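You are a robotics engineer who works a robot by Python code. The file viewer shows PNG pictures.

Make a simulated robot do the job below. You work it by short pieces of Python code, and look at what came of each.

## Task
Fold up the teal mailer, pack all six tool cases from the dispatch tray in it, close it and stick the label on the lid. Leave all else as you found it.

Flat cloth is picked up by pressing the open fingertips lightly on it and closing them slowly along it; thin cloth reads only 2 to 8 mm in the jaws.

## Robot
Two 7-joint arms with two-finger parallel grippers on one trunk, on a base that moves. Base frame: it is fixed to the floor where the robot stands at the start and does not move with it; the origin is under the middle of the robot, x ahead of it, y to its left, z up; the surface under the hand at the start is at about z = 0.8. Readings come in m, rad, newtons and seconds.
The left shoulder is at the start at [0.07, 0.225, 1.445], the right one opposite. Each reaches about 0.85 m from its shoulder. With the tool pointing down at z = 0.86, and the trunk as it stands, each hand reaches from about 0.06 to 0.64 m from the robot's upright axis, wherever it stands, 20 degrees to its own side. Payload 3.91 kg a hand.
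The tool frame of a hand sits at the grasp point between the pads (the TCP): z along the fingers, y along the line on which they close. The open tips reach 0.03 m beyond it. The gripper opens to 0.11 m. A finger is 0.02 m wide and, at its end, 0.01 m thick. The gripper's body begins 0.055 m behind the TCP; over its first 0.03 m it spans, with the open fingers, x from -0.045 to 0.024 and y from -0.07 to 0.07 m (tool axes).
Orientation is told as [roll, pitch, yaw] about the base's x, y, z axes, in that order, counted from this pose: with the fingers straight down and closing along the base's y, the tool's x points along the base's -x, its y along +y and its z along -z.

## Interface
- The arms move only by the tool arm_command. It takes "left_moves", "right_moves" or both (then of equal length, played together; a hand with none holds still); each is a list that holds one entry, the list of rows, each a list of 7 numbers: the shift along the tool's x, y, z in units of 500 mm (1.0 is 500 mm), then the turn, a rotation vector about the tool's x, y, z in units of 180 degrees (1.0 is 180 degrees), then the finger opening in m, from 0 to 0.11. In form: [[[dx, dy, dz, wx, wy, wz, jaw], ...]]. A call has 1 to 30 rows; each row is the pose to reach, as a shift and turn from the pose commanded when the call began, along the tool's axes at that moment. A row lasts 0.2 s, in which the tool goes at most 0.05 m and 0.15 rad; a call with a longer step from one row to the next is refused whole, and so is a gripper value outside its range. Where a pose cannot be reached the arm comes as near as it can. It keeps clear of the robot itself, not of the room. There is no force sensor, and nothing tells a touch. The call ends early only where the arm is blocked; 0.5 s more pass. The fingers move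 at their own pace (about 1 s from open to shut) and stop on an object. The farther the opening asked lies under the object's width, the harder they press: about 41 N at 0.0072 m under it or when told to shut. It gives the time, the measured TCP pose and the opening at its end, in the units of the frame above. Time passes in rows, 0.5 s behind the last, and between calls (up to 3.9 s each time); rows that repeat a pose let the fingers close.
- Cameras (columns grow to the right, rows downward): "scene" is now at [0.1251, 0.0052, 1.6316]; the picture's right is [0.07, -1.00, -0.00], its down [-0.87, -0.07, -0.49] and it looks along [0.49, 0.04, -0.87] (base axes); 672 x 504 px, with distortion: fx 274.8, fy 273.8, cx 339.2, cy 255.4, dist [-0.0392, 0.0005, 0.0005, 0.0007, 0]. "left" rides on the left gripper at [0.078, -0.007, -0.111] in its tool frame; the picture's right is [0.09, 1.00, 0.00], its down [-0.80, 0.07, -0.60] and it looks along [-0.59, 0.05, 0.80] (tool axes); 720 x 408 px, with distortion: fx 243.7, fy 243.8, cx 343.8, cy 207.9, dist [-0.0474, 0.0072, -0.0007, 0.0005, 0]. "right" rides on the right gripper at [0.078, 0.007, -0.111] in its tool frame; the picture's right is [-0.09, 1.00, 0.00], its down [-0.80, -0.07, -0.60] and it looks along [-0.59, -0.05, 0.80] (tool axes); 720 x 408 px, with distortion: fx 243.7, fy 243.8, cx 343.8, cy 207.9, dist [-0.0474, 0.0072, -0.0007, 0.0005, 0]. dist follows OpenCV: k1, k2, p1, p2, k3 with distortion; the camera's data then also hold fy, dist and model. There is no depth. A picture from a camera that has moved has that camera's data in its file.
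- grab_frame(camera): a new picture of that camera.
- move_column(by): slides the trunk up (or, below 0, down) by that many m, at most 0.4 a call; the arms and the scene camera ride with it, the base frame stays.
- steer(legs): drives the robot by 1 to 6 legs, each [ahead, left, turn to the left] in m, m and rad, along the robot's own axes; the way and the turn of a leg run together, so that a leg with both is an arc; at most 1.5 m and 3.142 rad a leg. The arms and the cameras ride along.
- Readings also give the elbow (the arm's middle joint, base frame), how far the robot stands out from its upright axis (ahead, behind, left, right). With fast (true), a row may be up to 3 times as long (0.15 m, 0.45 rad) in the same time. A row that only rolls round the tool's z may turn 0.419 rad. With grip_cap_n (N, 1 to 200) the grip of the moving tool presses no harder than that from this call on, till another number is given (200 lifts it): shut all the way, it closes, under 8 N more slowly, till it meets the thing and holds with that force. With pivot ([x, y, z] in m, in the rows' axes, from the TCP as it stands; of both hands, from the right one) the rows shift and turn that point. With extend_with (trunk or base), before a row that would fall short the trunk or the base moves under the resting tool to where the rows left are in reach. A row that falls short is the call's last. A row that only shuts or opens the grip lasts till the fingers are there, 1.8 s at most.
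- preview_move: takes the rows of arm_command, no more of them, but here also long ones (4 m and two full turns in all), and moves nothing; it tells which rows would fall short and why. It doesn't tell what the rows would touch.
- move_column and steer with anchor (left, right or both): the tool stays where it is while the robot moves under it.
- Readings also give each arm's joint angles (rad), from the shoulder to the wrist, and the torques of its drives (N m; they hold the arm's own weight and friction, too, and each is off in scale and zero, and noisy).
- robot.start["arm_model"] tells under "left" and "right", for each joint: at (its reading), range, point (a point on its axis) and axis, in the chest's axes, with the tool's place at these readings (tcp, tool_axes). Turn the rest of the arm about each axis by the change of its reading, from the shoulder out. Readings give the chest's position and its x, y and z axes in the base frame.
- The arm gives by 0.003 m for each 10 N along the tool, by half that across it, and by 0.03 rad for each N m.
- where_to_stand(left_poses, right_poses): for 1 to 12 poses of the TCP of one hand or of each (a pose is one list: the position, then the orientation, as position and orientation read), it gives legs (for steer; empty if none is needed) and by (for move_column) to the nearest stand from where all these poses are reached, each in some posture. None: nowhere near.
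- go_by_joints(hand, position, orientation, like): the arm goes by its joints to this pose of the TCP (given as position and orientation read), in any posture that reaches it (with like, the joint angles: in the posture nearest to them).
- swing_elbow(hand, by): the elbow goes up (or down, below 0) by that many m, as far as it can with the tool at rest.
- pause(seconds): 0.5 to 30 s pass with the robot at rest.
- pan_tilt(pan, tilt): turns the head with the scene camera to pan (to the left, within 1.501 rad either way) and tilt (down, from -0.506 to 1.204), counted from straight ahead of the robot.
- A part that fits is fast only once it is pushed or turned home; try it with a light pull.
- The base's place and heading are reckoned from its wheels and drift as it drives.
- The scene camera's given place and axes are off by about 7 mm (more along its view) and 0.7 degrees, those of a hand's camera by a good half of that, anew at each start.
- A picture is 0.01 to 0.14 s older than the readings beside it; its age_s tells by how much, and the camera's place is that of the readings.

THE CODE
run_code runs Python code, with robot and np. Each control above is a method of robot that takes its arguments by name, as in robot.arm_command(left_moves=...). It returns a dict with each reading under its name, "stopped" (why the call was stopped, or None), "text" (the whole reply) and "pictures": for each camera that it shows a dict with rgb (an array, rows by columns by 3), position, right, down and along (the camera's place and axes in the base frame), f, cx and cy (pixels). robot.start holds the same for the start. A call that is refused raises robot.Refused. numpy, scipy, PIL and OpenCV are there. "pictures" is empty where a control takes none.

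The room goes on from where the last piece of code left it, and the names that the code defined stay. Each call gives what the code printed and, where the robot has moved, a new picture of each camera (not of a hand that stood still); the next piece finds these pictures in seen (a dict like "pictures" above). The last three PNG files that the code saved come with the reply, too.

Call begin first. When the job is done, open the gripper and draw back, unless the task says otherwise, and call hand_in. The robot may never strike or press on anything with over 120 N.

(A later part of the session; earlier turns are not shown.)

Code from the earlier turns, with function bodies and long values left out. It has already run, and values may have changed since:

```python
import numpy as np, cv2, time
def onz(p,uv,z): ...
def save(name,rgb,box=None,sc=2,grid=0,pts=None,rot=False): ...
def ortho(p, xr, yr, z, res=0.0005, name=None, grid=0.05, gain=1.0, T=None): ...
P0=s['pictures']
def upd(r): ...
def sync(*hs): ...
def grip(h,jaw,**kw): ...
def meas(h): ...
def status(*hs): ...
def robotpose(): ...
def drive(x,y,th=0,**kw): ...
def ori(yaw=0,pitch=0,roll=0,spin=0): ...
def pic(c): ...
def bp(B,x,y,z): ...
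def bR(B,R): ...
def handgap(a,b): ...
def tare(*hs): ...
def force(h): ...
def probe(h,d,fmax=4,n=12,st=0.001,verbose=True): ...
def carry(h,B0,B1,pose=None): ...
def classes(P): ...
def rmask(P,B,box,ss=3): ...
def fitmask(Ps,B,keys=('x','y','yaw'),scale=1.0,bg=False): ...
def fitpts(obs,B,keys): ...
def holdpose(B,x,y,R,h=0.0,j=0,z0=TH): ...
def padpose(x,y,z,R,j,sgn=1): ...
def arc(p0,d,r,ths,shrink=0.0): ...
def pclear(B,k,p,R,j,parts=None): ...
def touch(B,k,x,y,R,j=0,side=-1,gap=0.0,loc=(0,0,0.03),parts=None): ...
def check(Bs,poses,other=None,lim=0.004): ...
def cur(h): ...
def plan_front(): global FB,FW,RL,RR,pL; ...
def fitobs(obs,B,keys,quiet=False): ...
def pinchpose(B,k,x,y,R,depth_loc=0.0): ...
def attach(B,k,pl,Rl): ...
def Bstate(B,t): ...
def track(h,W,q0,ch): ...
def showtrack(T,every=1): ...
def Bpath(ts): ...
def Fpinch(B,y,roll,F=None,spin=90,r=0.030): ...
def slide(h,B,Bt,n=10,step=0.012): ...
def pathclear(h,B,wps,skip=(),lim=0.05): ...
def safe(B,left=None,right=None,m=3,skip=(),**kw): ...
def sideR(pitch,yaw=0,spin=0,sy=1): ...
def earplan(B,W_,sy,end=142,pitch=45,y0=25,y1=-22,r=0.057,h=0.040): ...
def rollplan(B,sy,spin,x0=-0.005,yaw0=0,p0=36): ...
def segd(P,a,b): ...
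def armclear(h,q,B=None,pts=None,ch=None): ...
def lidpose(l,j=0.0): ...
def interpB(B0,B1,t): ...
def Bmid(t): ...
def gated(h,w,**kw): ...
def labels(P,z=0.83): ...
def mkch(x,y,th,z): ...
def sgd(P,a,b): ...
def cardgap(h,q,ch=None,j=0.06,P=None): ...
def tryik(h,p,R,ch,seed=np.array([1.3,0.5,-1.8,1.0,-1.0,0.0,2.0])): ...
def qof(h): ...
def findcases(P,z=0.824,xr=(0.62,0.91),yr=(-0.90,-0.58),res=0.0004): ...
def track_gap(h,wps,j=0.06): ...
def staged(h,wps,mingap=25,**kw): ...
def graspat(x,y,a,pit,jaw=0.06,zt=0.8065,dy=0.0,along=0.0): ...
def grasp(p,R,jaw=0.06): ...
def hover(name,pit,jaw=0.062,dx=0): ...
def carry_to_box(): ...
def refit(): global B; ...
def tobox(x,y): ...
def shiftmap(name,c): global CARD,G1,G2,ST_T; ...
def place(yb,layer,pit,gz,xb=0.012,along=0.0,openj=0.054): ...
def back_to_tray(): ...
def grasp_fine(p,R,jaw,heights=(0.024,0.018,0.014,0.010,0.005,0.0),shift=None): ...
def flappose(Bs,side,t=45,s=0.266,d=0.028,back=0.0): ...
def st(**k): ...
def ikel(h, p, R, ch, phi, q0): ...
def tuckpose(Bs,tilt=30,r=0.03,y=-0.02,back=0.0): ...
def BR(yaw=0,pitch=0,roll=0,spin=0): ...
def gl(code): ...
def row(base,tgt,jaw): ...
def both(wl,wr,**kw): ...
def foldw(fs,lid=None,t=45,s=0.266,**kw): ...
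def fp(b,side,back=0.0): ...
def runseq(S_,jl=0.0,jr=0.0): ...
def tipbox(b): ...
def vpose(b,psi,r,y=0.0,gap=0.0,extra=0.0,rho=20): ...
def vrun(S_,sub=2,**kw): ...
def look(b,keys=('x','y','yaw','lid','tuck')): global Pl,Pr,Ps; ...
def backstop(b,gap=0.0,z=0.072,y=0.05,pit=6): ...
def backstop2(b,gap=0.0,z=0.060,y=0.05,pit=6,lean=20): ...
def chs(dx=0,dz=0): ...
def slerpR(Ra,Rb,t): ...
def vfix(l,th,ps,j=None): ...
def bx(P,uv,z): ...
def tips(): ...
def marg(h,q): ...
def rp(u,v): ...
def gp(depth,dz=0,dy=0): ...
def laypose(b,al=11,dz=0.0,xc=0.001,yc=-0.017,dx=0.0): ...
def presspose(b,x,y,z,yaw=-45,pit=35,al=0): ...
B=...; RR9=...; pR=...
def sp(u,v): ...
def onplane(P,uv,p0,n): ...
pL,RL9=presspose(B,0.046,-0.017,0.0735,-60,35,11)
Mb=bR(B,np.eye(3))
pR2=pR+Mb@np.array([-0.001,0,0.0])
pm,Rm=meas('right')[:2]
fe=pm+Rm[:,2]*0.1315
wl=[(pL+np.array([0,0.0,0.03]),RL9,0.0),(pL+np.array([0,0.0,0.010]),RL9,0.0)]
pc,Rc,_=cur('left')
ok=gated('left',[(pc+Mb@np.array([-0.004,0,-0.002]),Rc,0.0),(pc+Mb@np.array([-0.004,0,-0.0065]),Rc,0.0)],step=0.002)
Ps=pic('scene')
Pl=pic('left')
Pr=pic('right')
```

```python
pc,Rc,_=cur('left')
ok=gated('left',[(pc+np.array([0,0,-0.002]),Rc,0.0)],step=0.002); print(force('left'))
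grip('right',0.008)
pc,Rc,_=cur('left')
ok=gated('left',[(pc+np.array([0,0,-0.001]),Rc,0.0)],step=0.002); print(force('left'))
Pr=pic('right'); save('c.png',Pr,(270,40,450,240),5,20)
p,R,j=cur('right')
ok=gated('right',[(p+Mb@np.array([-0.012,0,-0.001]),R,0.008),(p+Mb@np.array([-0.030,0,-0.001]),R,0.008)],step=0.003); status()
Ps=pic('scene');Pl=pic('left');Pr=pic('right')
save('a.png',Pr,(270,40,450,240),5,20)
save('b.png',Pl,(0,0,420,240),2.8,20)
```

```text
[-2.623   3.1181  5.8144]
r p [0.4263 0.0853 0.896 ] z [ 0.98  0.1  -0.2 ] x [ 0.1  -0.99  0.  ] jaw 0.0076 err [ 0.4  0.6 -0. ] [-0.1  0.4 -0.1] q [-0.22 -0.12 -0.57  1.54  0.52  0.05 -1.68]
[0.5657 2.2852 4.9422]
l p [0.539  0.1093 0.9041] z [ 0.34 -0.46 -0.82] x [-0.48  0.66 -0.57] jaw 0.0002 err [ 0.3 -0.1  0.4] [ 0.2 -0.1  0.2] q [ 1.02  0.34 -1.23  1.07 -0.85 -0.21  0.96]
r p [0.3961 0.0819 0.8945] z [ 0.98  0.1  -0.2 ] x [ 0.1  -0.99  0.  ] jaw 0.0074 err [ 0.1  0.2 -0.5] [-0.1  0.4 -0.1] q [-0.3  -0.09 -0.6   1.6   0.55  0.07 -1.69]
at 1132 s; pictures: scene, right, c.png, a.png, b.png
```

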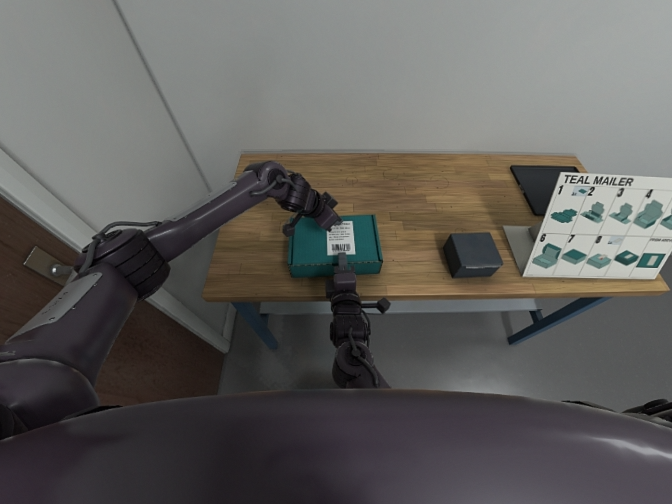

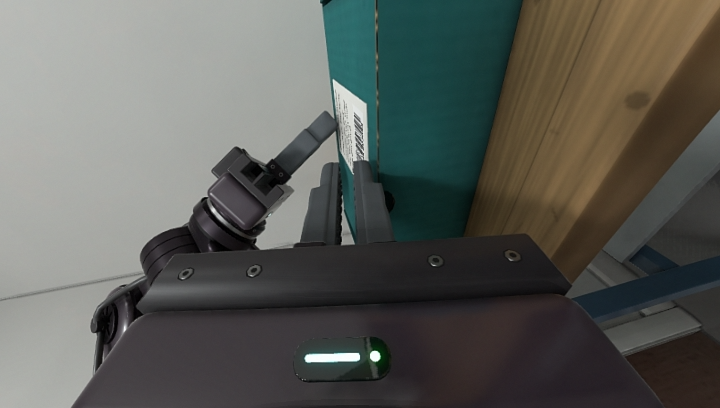

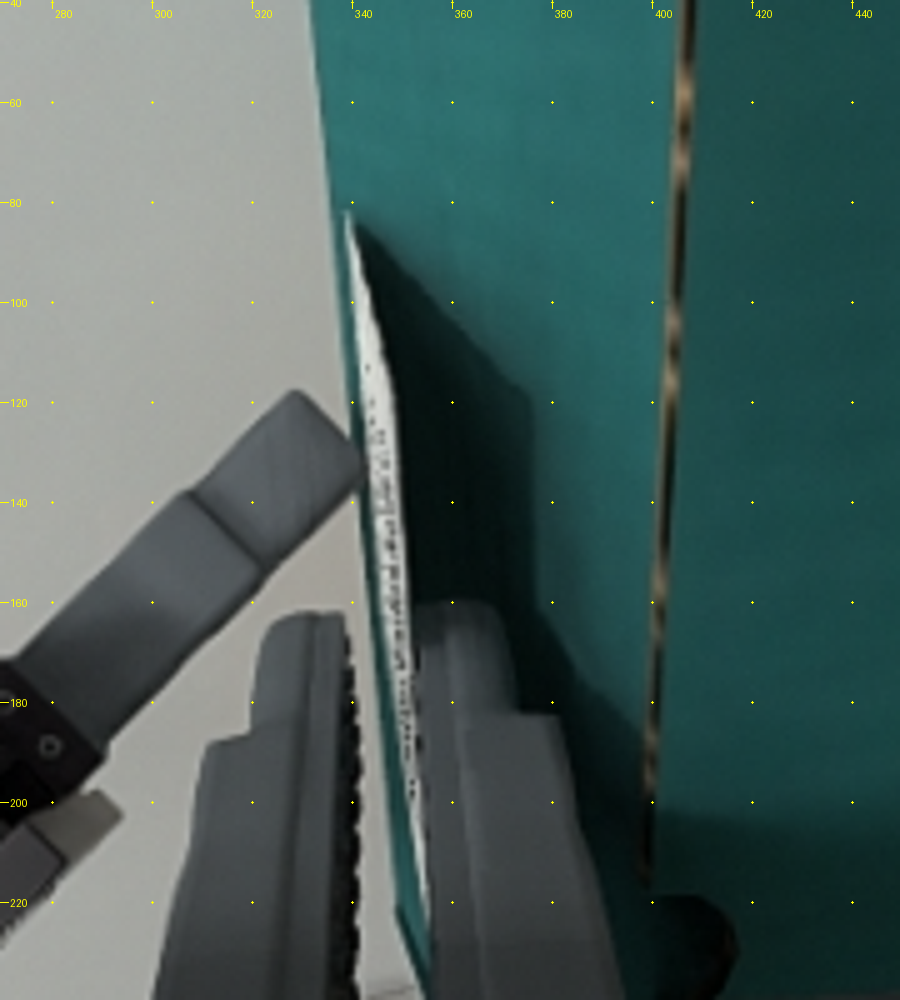

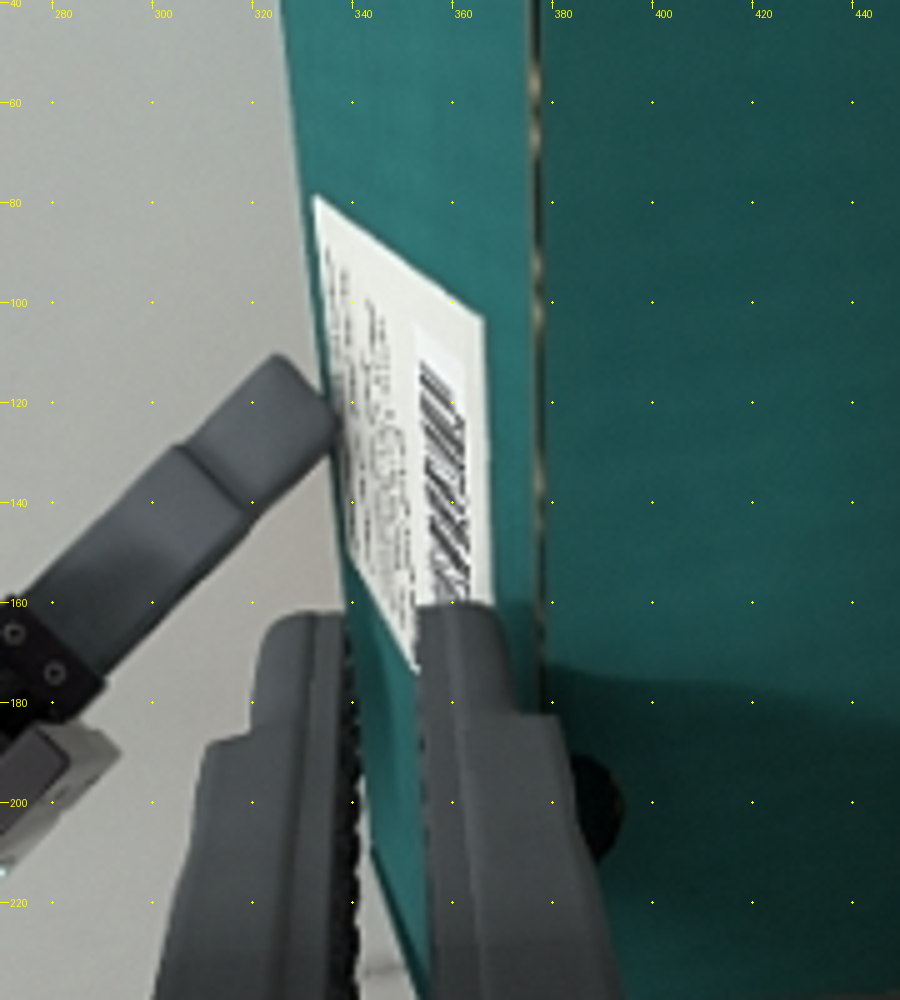

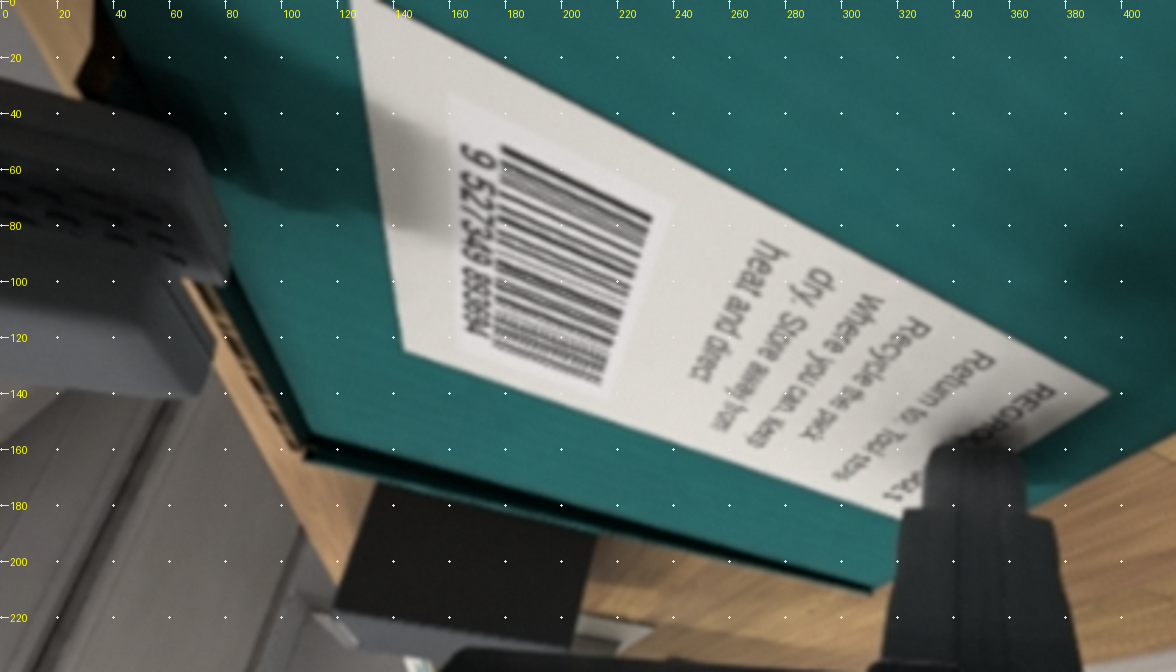

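```python
p,R,j=cur('right')
ok=gated('right',[(p+Mb@np.array([-0.045,0,0.004]),R,0.008)],step=0.01)
def presslabel(x,y,fmax=9,first=False):
    pp,Rp=presspose(B,x,y,0.0725,-60,35,0)
    c=cur('left')
    w=[(np.array([c[0][0],c[0][1],pp[2]+0.010]),c[1],0.0),(pp+np.array([0,0,0.010]),Rp,0.0),(pp+np.array([0,0,0.005]),Rp,0.0)]
    g=handgap((pp,Rp,0),cur('right'))
    if g<12: print('gap',g); return False
    if not gated('left',w,step=0.01): return False
    tare('left')
    for d in (0.0,-0.002,-0.0035,-0.005,-0.0065):
        if not gated('left',[(pp+np.array([0,0,d]),Rp,0.0)],step=0.002): return False
        f=force('left')
        if f[2]>fmax: break
    upd(robot.pause(seconds=1.0))
    print((x,y),'depth',d,'force',np.round(force('left'),1),'z',round(meas('left')[0][2]-pp[2],4),'gap',g)
    return True
for xy in [(0.042,-0.017),(0.002,-0.017)]:
    if not presslabel(*xy): break
Ps=pic('scene');Pl=pic('left');Pr=pic('right')
save('a.png',Pr,(270,20,450,240),4.5,20)
```

```text
(0.042, -0.017) depth -0.0035 force [-2.1  0.5  8.9] z 0.0014 gap 75.4
(0.002, -0.017) depth -0.005 force [-0.5  1.   9.7] z 0.0006 gap 41.3
at 1141 s; pictures: scene, right, left, a.png
```

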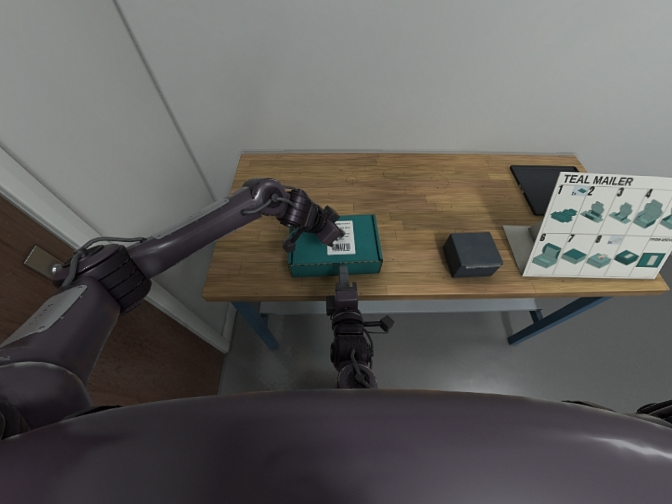

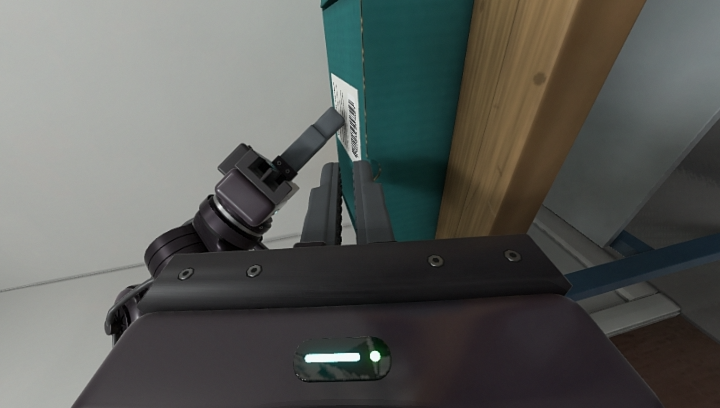

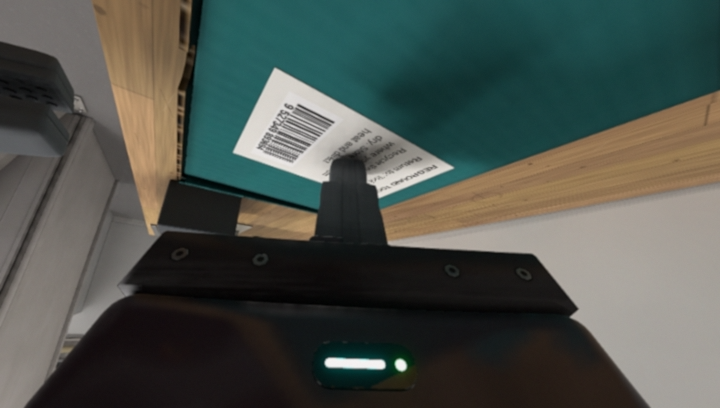

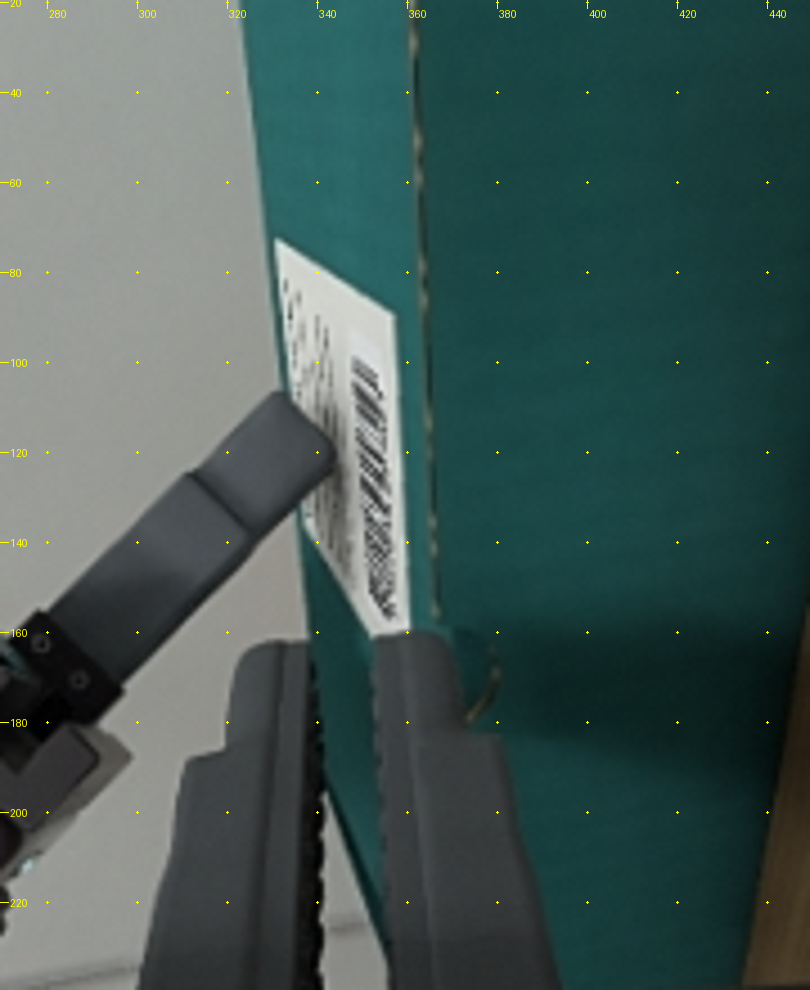

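```python
p,R,j=cur('right')
ok=gated('right',[(p+Mb@np.array([-0.01,-0.09,0.02]),R,0.008)],step=0.015)
for xy in [(-0.040,-0.017),(-0.042,0.008),(-0.042,-0.042),(0.044,-0.042),(0.044,0.008),(0.002,-0.017)]:
    if not presslabel(*xy,fmax=10): break
Ps=pic('scene');Pl=pic('left');Pr=pic('right')
save('a.png',Pr,(270,20,450,240),4.5,20)
```

```text
(-0.04, -0.017) depth -0.0065 force [-3.2 -0.8  7.7] z -0.0013 gap 77.5
(-0.042, 0.008) depth -0.0065 force [-1.9  0.8  8.9] z -0.0019 gap 99.4
(-0.042, -0.042) depth -0.0065 force [-4.3  2.1 10.9] z -0.0004 gap 56.9
(0.044, -0.042) depth -0.0065 force [-3.3  2.2 12.4] z -0.0001 gap 111.7
(0.044, 0.008) depth -0.0065 force [-2.4  1.4 12. ] z 0.0009 gap 142.1
(0.002, -0.017) depth -0.005 force [-2.7  1.9  9.6] z 0.0007 gap 96.8
at 1177 s; pictures: scene, right, a.png
```

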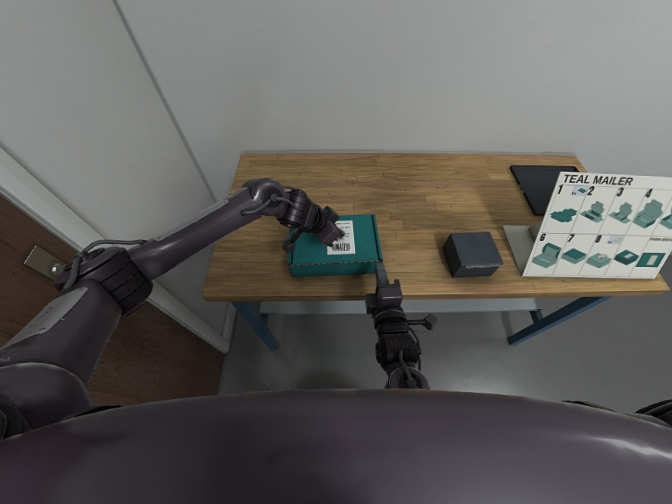

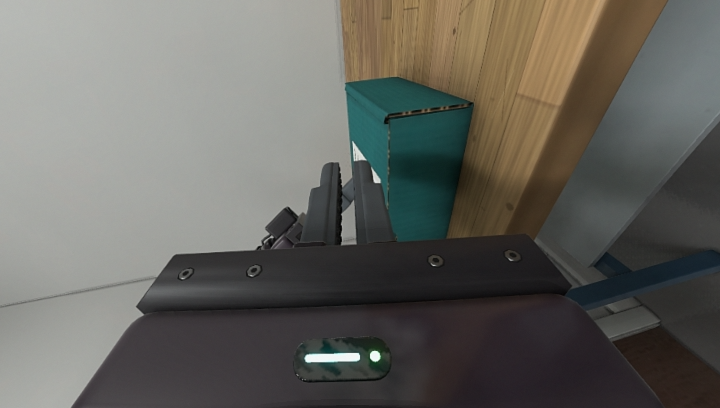

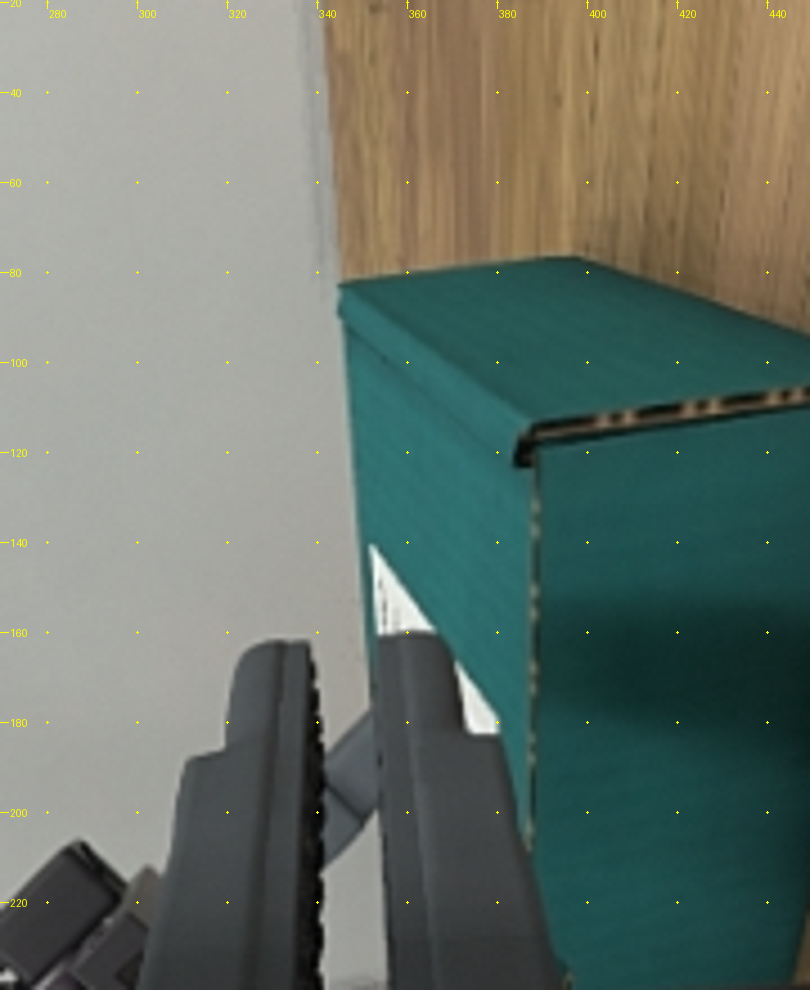

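```python
pp,Rp=presspose(B,0.002,-0.017,0.0725,-60,35,0)
ok=gated('left',[(pp+np.array([0,0,-0.002]),Rp,0.0)],step=0.002); print(force('left'))
Pa=pic('left')
ok=gated('left',[(pp+Mb@np.array([0.007,0,-0.002]),Rp,0.0)],step=0.0015); print(force('left')); status()
Pb=pic('left')
ia=ortho(Pa,(0.39,0.60),(-0.04,0.16),0.872,0.00025,'a.png',0.02,1.0)
ib=ortho(Pb,(0.39,0.60),(-0.04,0.16),0.872,0.00025,'b.png',0.02,1.0)
```

```text
[-0.7015 -0.4951  3.7289]
[-2.8653  0.6052  4.7409]
l p [0.499  0.1025 0.9023] z [ 0.34 -0.47 -0.82] x [-0.48  0.66 -0.58] jaw 0.0002 err [0.4 1.7 2.1] [-0.1 -0.1  0. ] q [ 0.96  0.43 -1.24  1.28 -0.83 -0.29  1.04]
r p [ 0.3506 -0.0118  0.9211] z [ 0.98  0.1  -0.2 ] x [ 0.1  -0.99  0.  ] jaw 0.0074 err [0.1 1.7 2.1] [-0.1  0.3 -0.1] q [-0.52  0.16 -0.52  1.93  0.5   0.01 -1.6 ]
at 1179 s; pictures: scene, left, a.png, b.png
```

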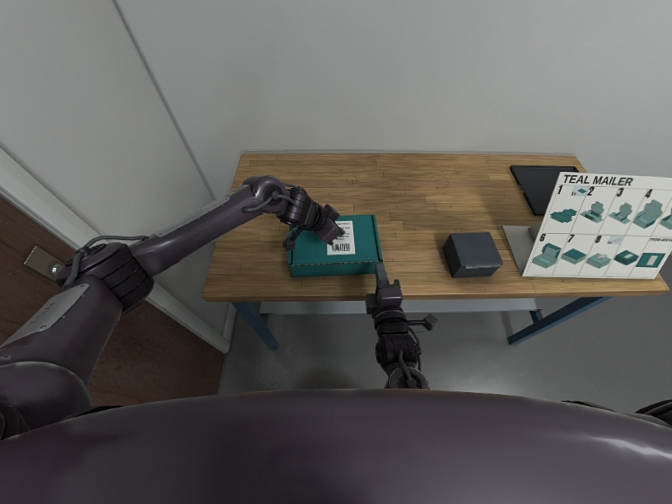

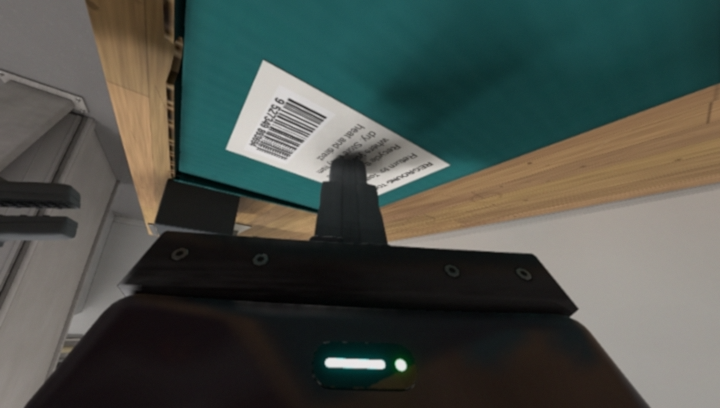

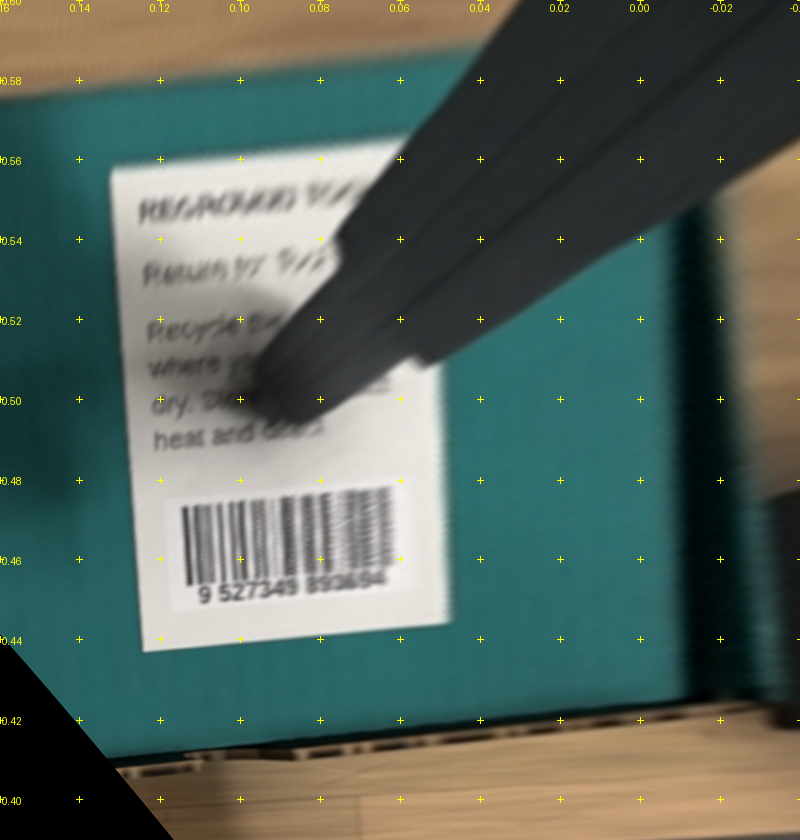

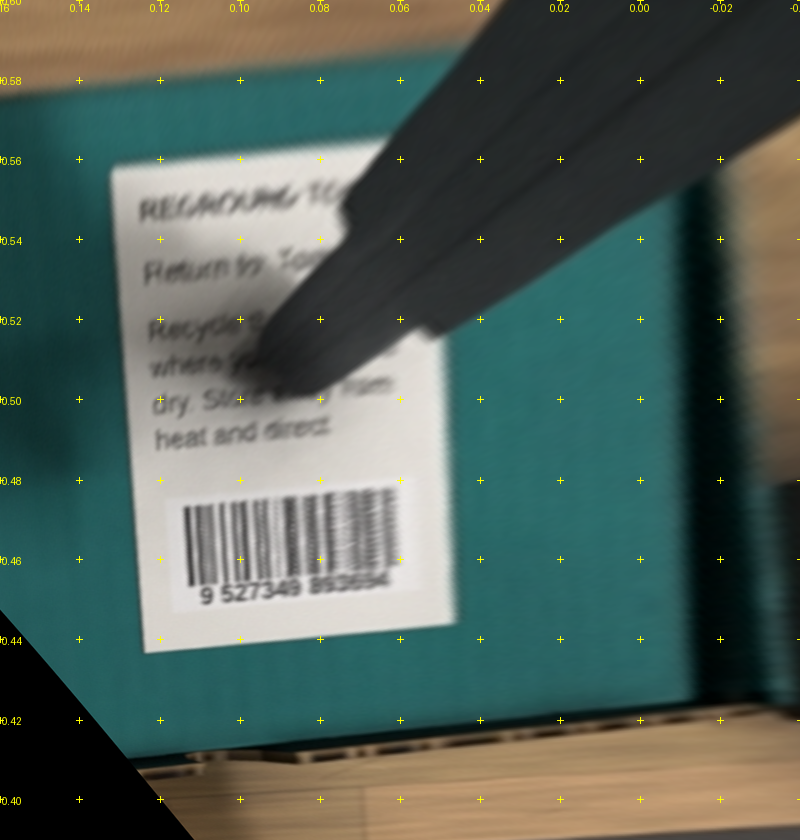

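```python
pc,Rc,_=cur('left')
wl=[(pc+np.array([0,0,0.03]),Rc,0.0),(bp(B,-0.06,0.16,0.17),BR(-65,45),0.10)]
print(pathclear('left',B,wl))
ok=gated('left',wl,step=0.015)
p,R,j=cur('right')
wr=[(bp(B,-0.17,-0.12,0.15),ori(B['yaw'],65,0,90),0.10)]
print(pathclear('right',B,wr))
ok=gated('right',wr,step=0.015); status()
upd(robot.pause(seconds=5))
Ps=pic('scene');Pl=pic('left');Pr=pic('right')
bf=fitmask([Ps,Pr,Pl],B,('x','y','yaw','lid'),1.0,bg=True)
save('a.png',Pl,(150,0,560,240),2.8,None)
save('b.png',Pr,(230,20,520,240),3.8,None)
save('c.png',Ps,(270,195,410,300),7)
```

```text
[(6.2, 'lid', 'tip+'), (28.2, 'lid', 'tip-')]
[(99, '', '')]
l p [0.4177 0.2654 0.9703] z [ 0.36 -0.6  -0.71] x [-0.37  0.61 -0.7 ] jaw 0.0999 err [0.2 3.6 0.3] [0.2 0.1 0.1] q [ 0.78  1.08 -1.06  1.78 -0.77  0.06  0.95]
r p [ 0.3376 -0.0281  0.9476] z [ 0.9   0.09 -0.43] x [ 0.1  -0.99  0.  ] jaw 0.0996 err [ 0.8 -0.1 -2.4] [-0.1  0.2  0. ] q [-0.58  0.16 -0.48  2.17  0.5  -0.39 -1.71]
fit {'x': 0.4929, 'y': 0.1086, 'yaw': 6.084, 'lid': 98.4812} 10265
at 1189 s; pictures: scene, right, left, a.png, b.png, c.png
```

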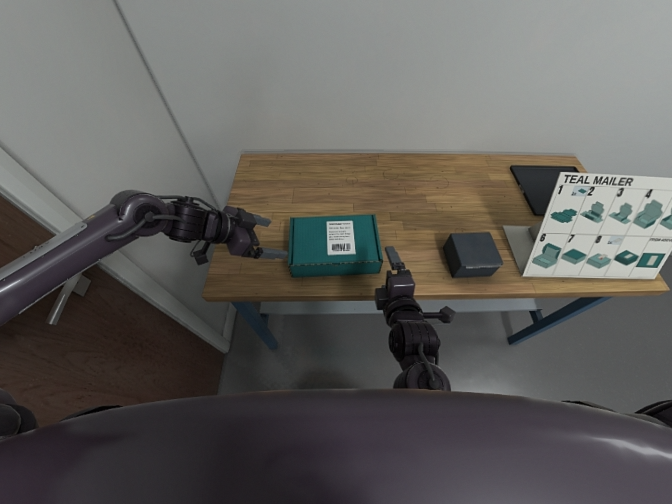

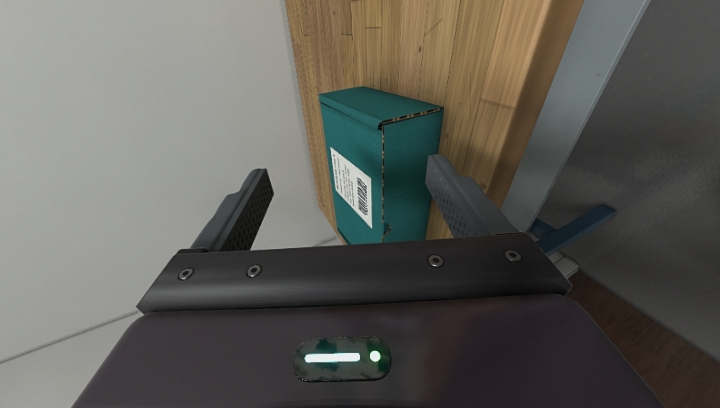

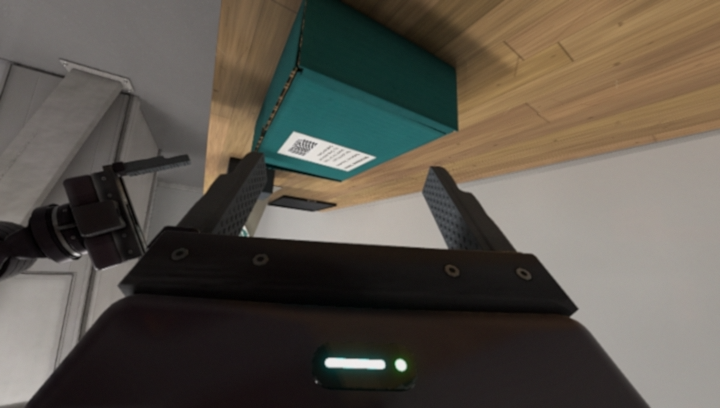

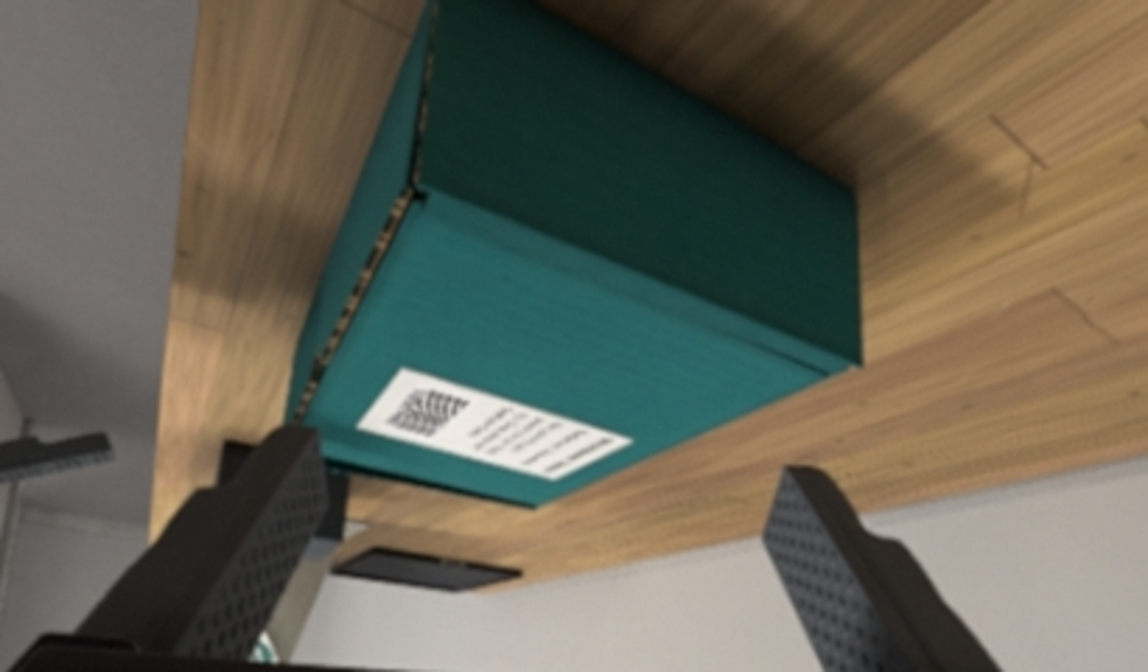

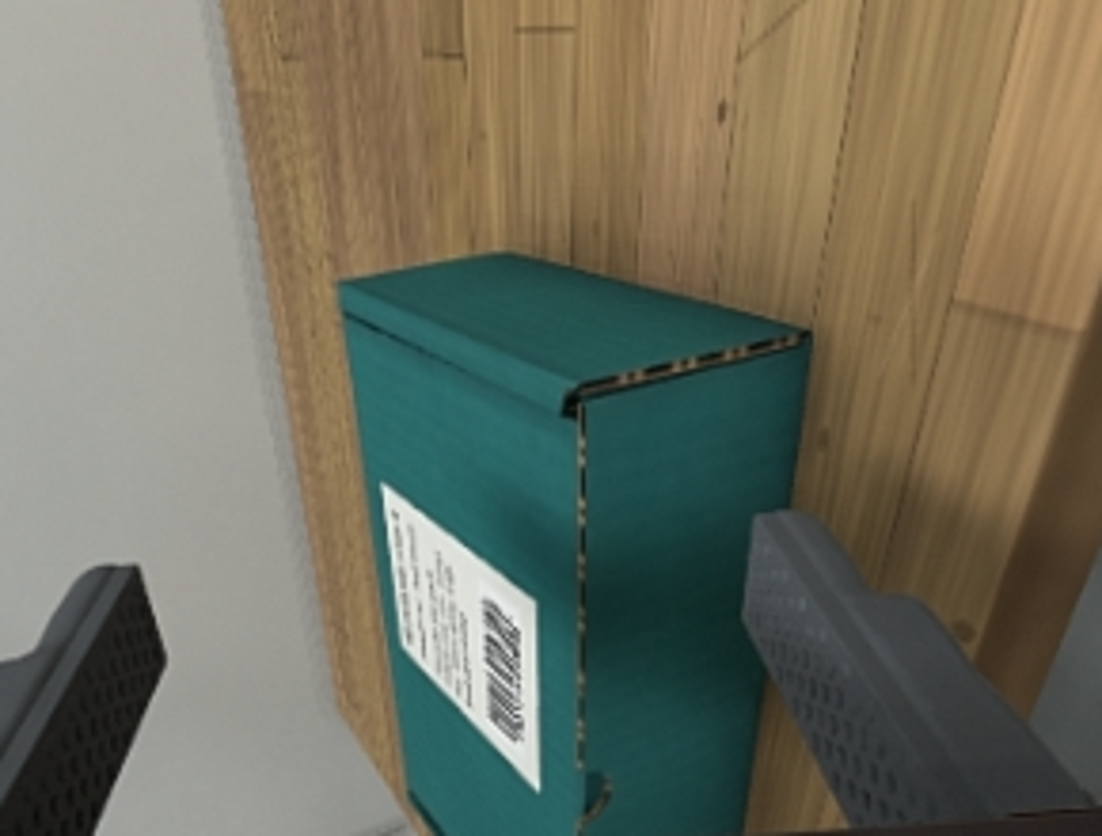

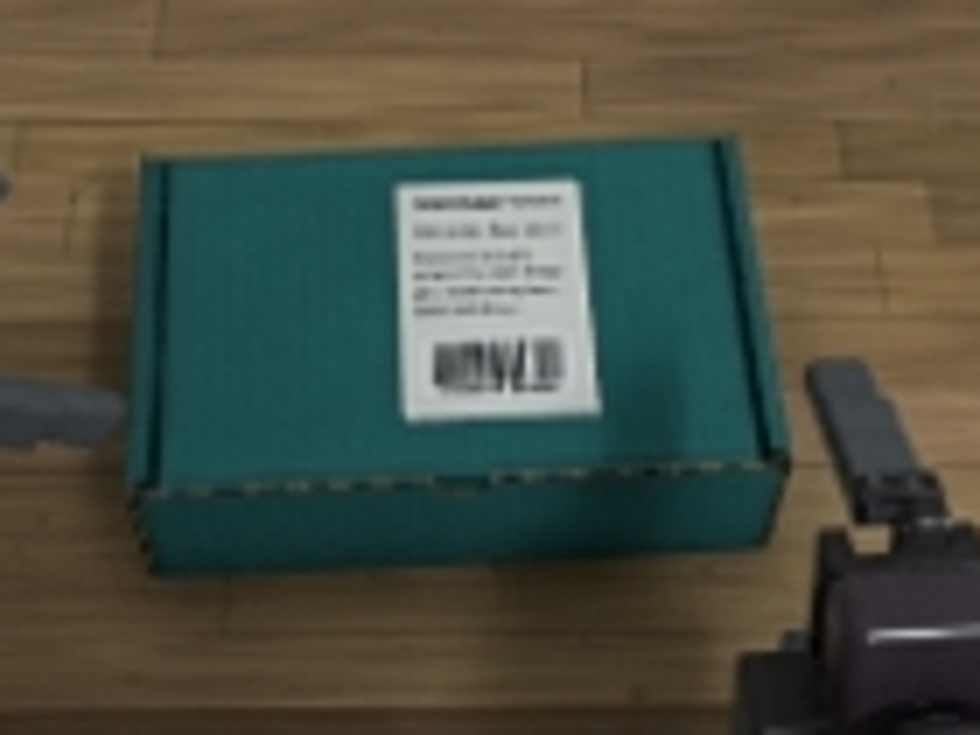

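```python
r=robot.move_column(by=0.08); upd(r); sync('left','right'); print(r['stopped'])
x,y,th=robotpose(); drive(x-0.16*np.cos(th),y-0.16*np.sin(th),th)
upd(robot.pause(seconds=30)); status()
Ps=pic('scene')
ortho(P0['scene'],(0.30,1.10),(-1.05,0.50),0.80,0.0013,'a.png',0.1,1.0)
ortho(Ps,(0.30,1.10),(-1.05,0.50),0.80,0.0013,'b.png',0.1,1.0)
save('c.png',Ps,(270,170,410,275),7)
```

```text
None
None [-0.2441  0.0613  0.058 ] [0.583, 0.265, 0.559, 0.331]
l p [0.2641 0.2583 1.0507] z [ 0.36 -0.6  -0.71] x [-0.37  0.61 -0.7 ] jaw 0.0999 err [ 2.2  0.5 -0.2] [-0.1  0.1 -0. ] q [ 0.78  1.08 -1.06  1.78 -0.77  0.06  0.95]
r p [ 0.184  -0.0342  1.0287] z [ 0.9   0.1  -0.42] x [ 0.11 -0.99  0.  ] jaw 0.0996 err [ 0.5  0.7 -0.5] [-0.   0.1 -0. ] q [-0.58  0.16 -0.48  2.17  0.5  -0.39 -1.71]
at 1222 s; pictures: scene, right, left, a.png, b.png, c.png
```

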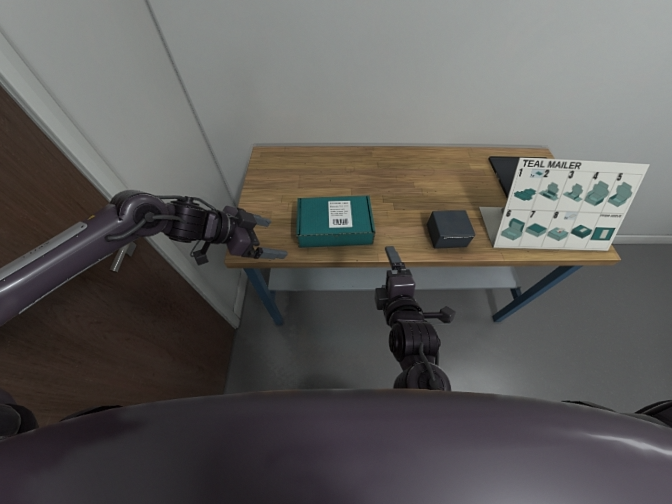

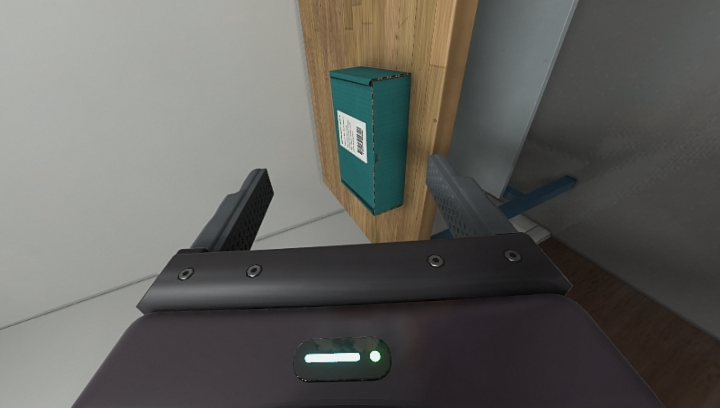

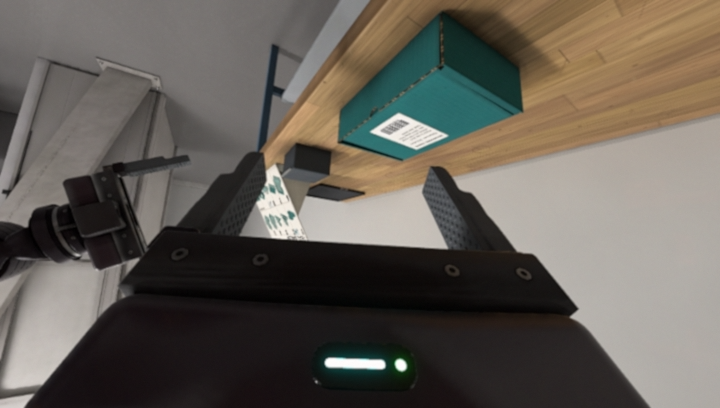

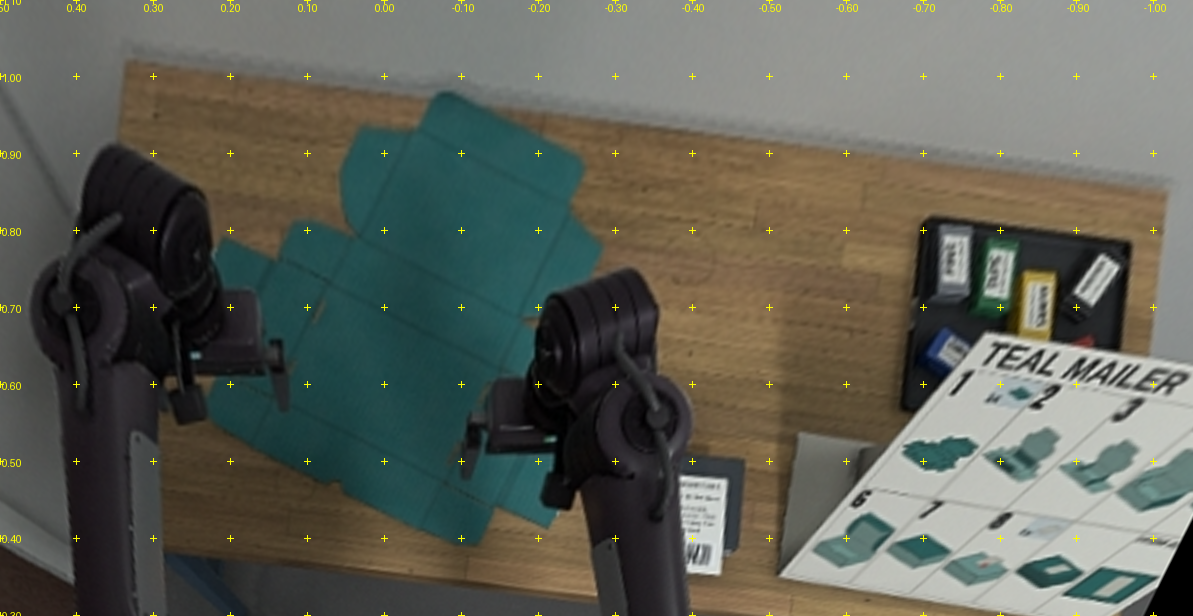

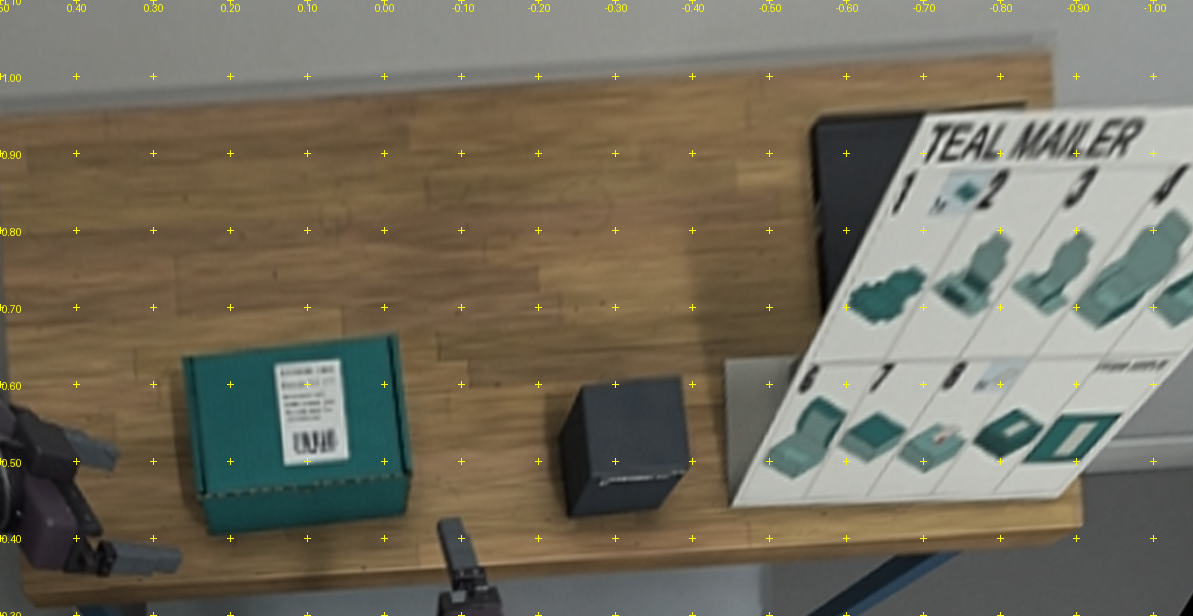

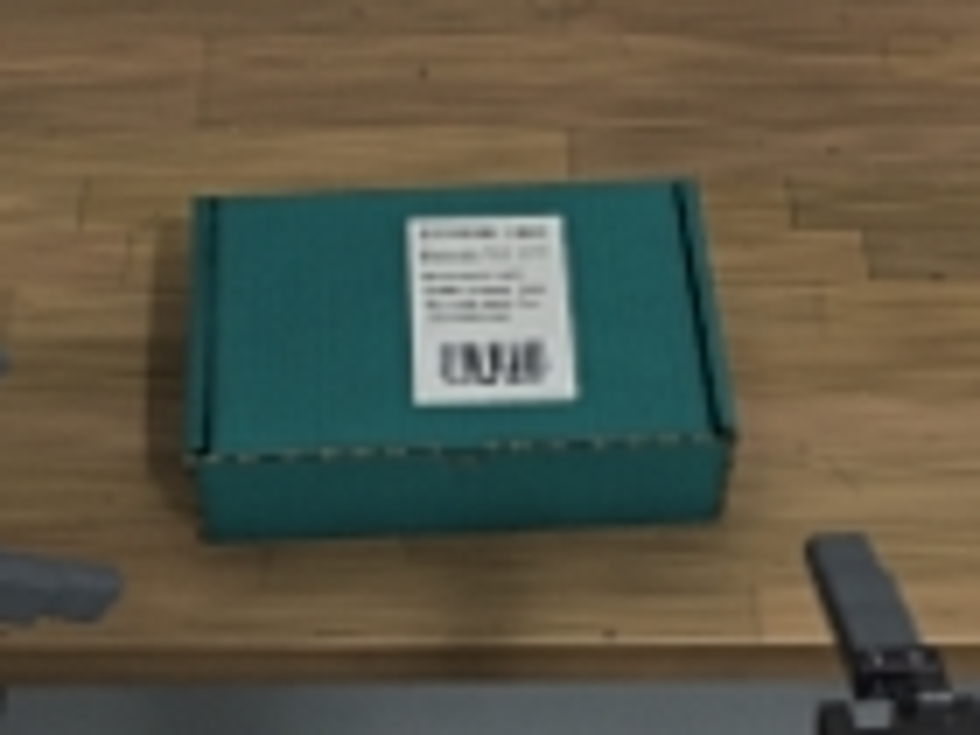

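Request:
hand_in()

```text
Handed in.
```

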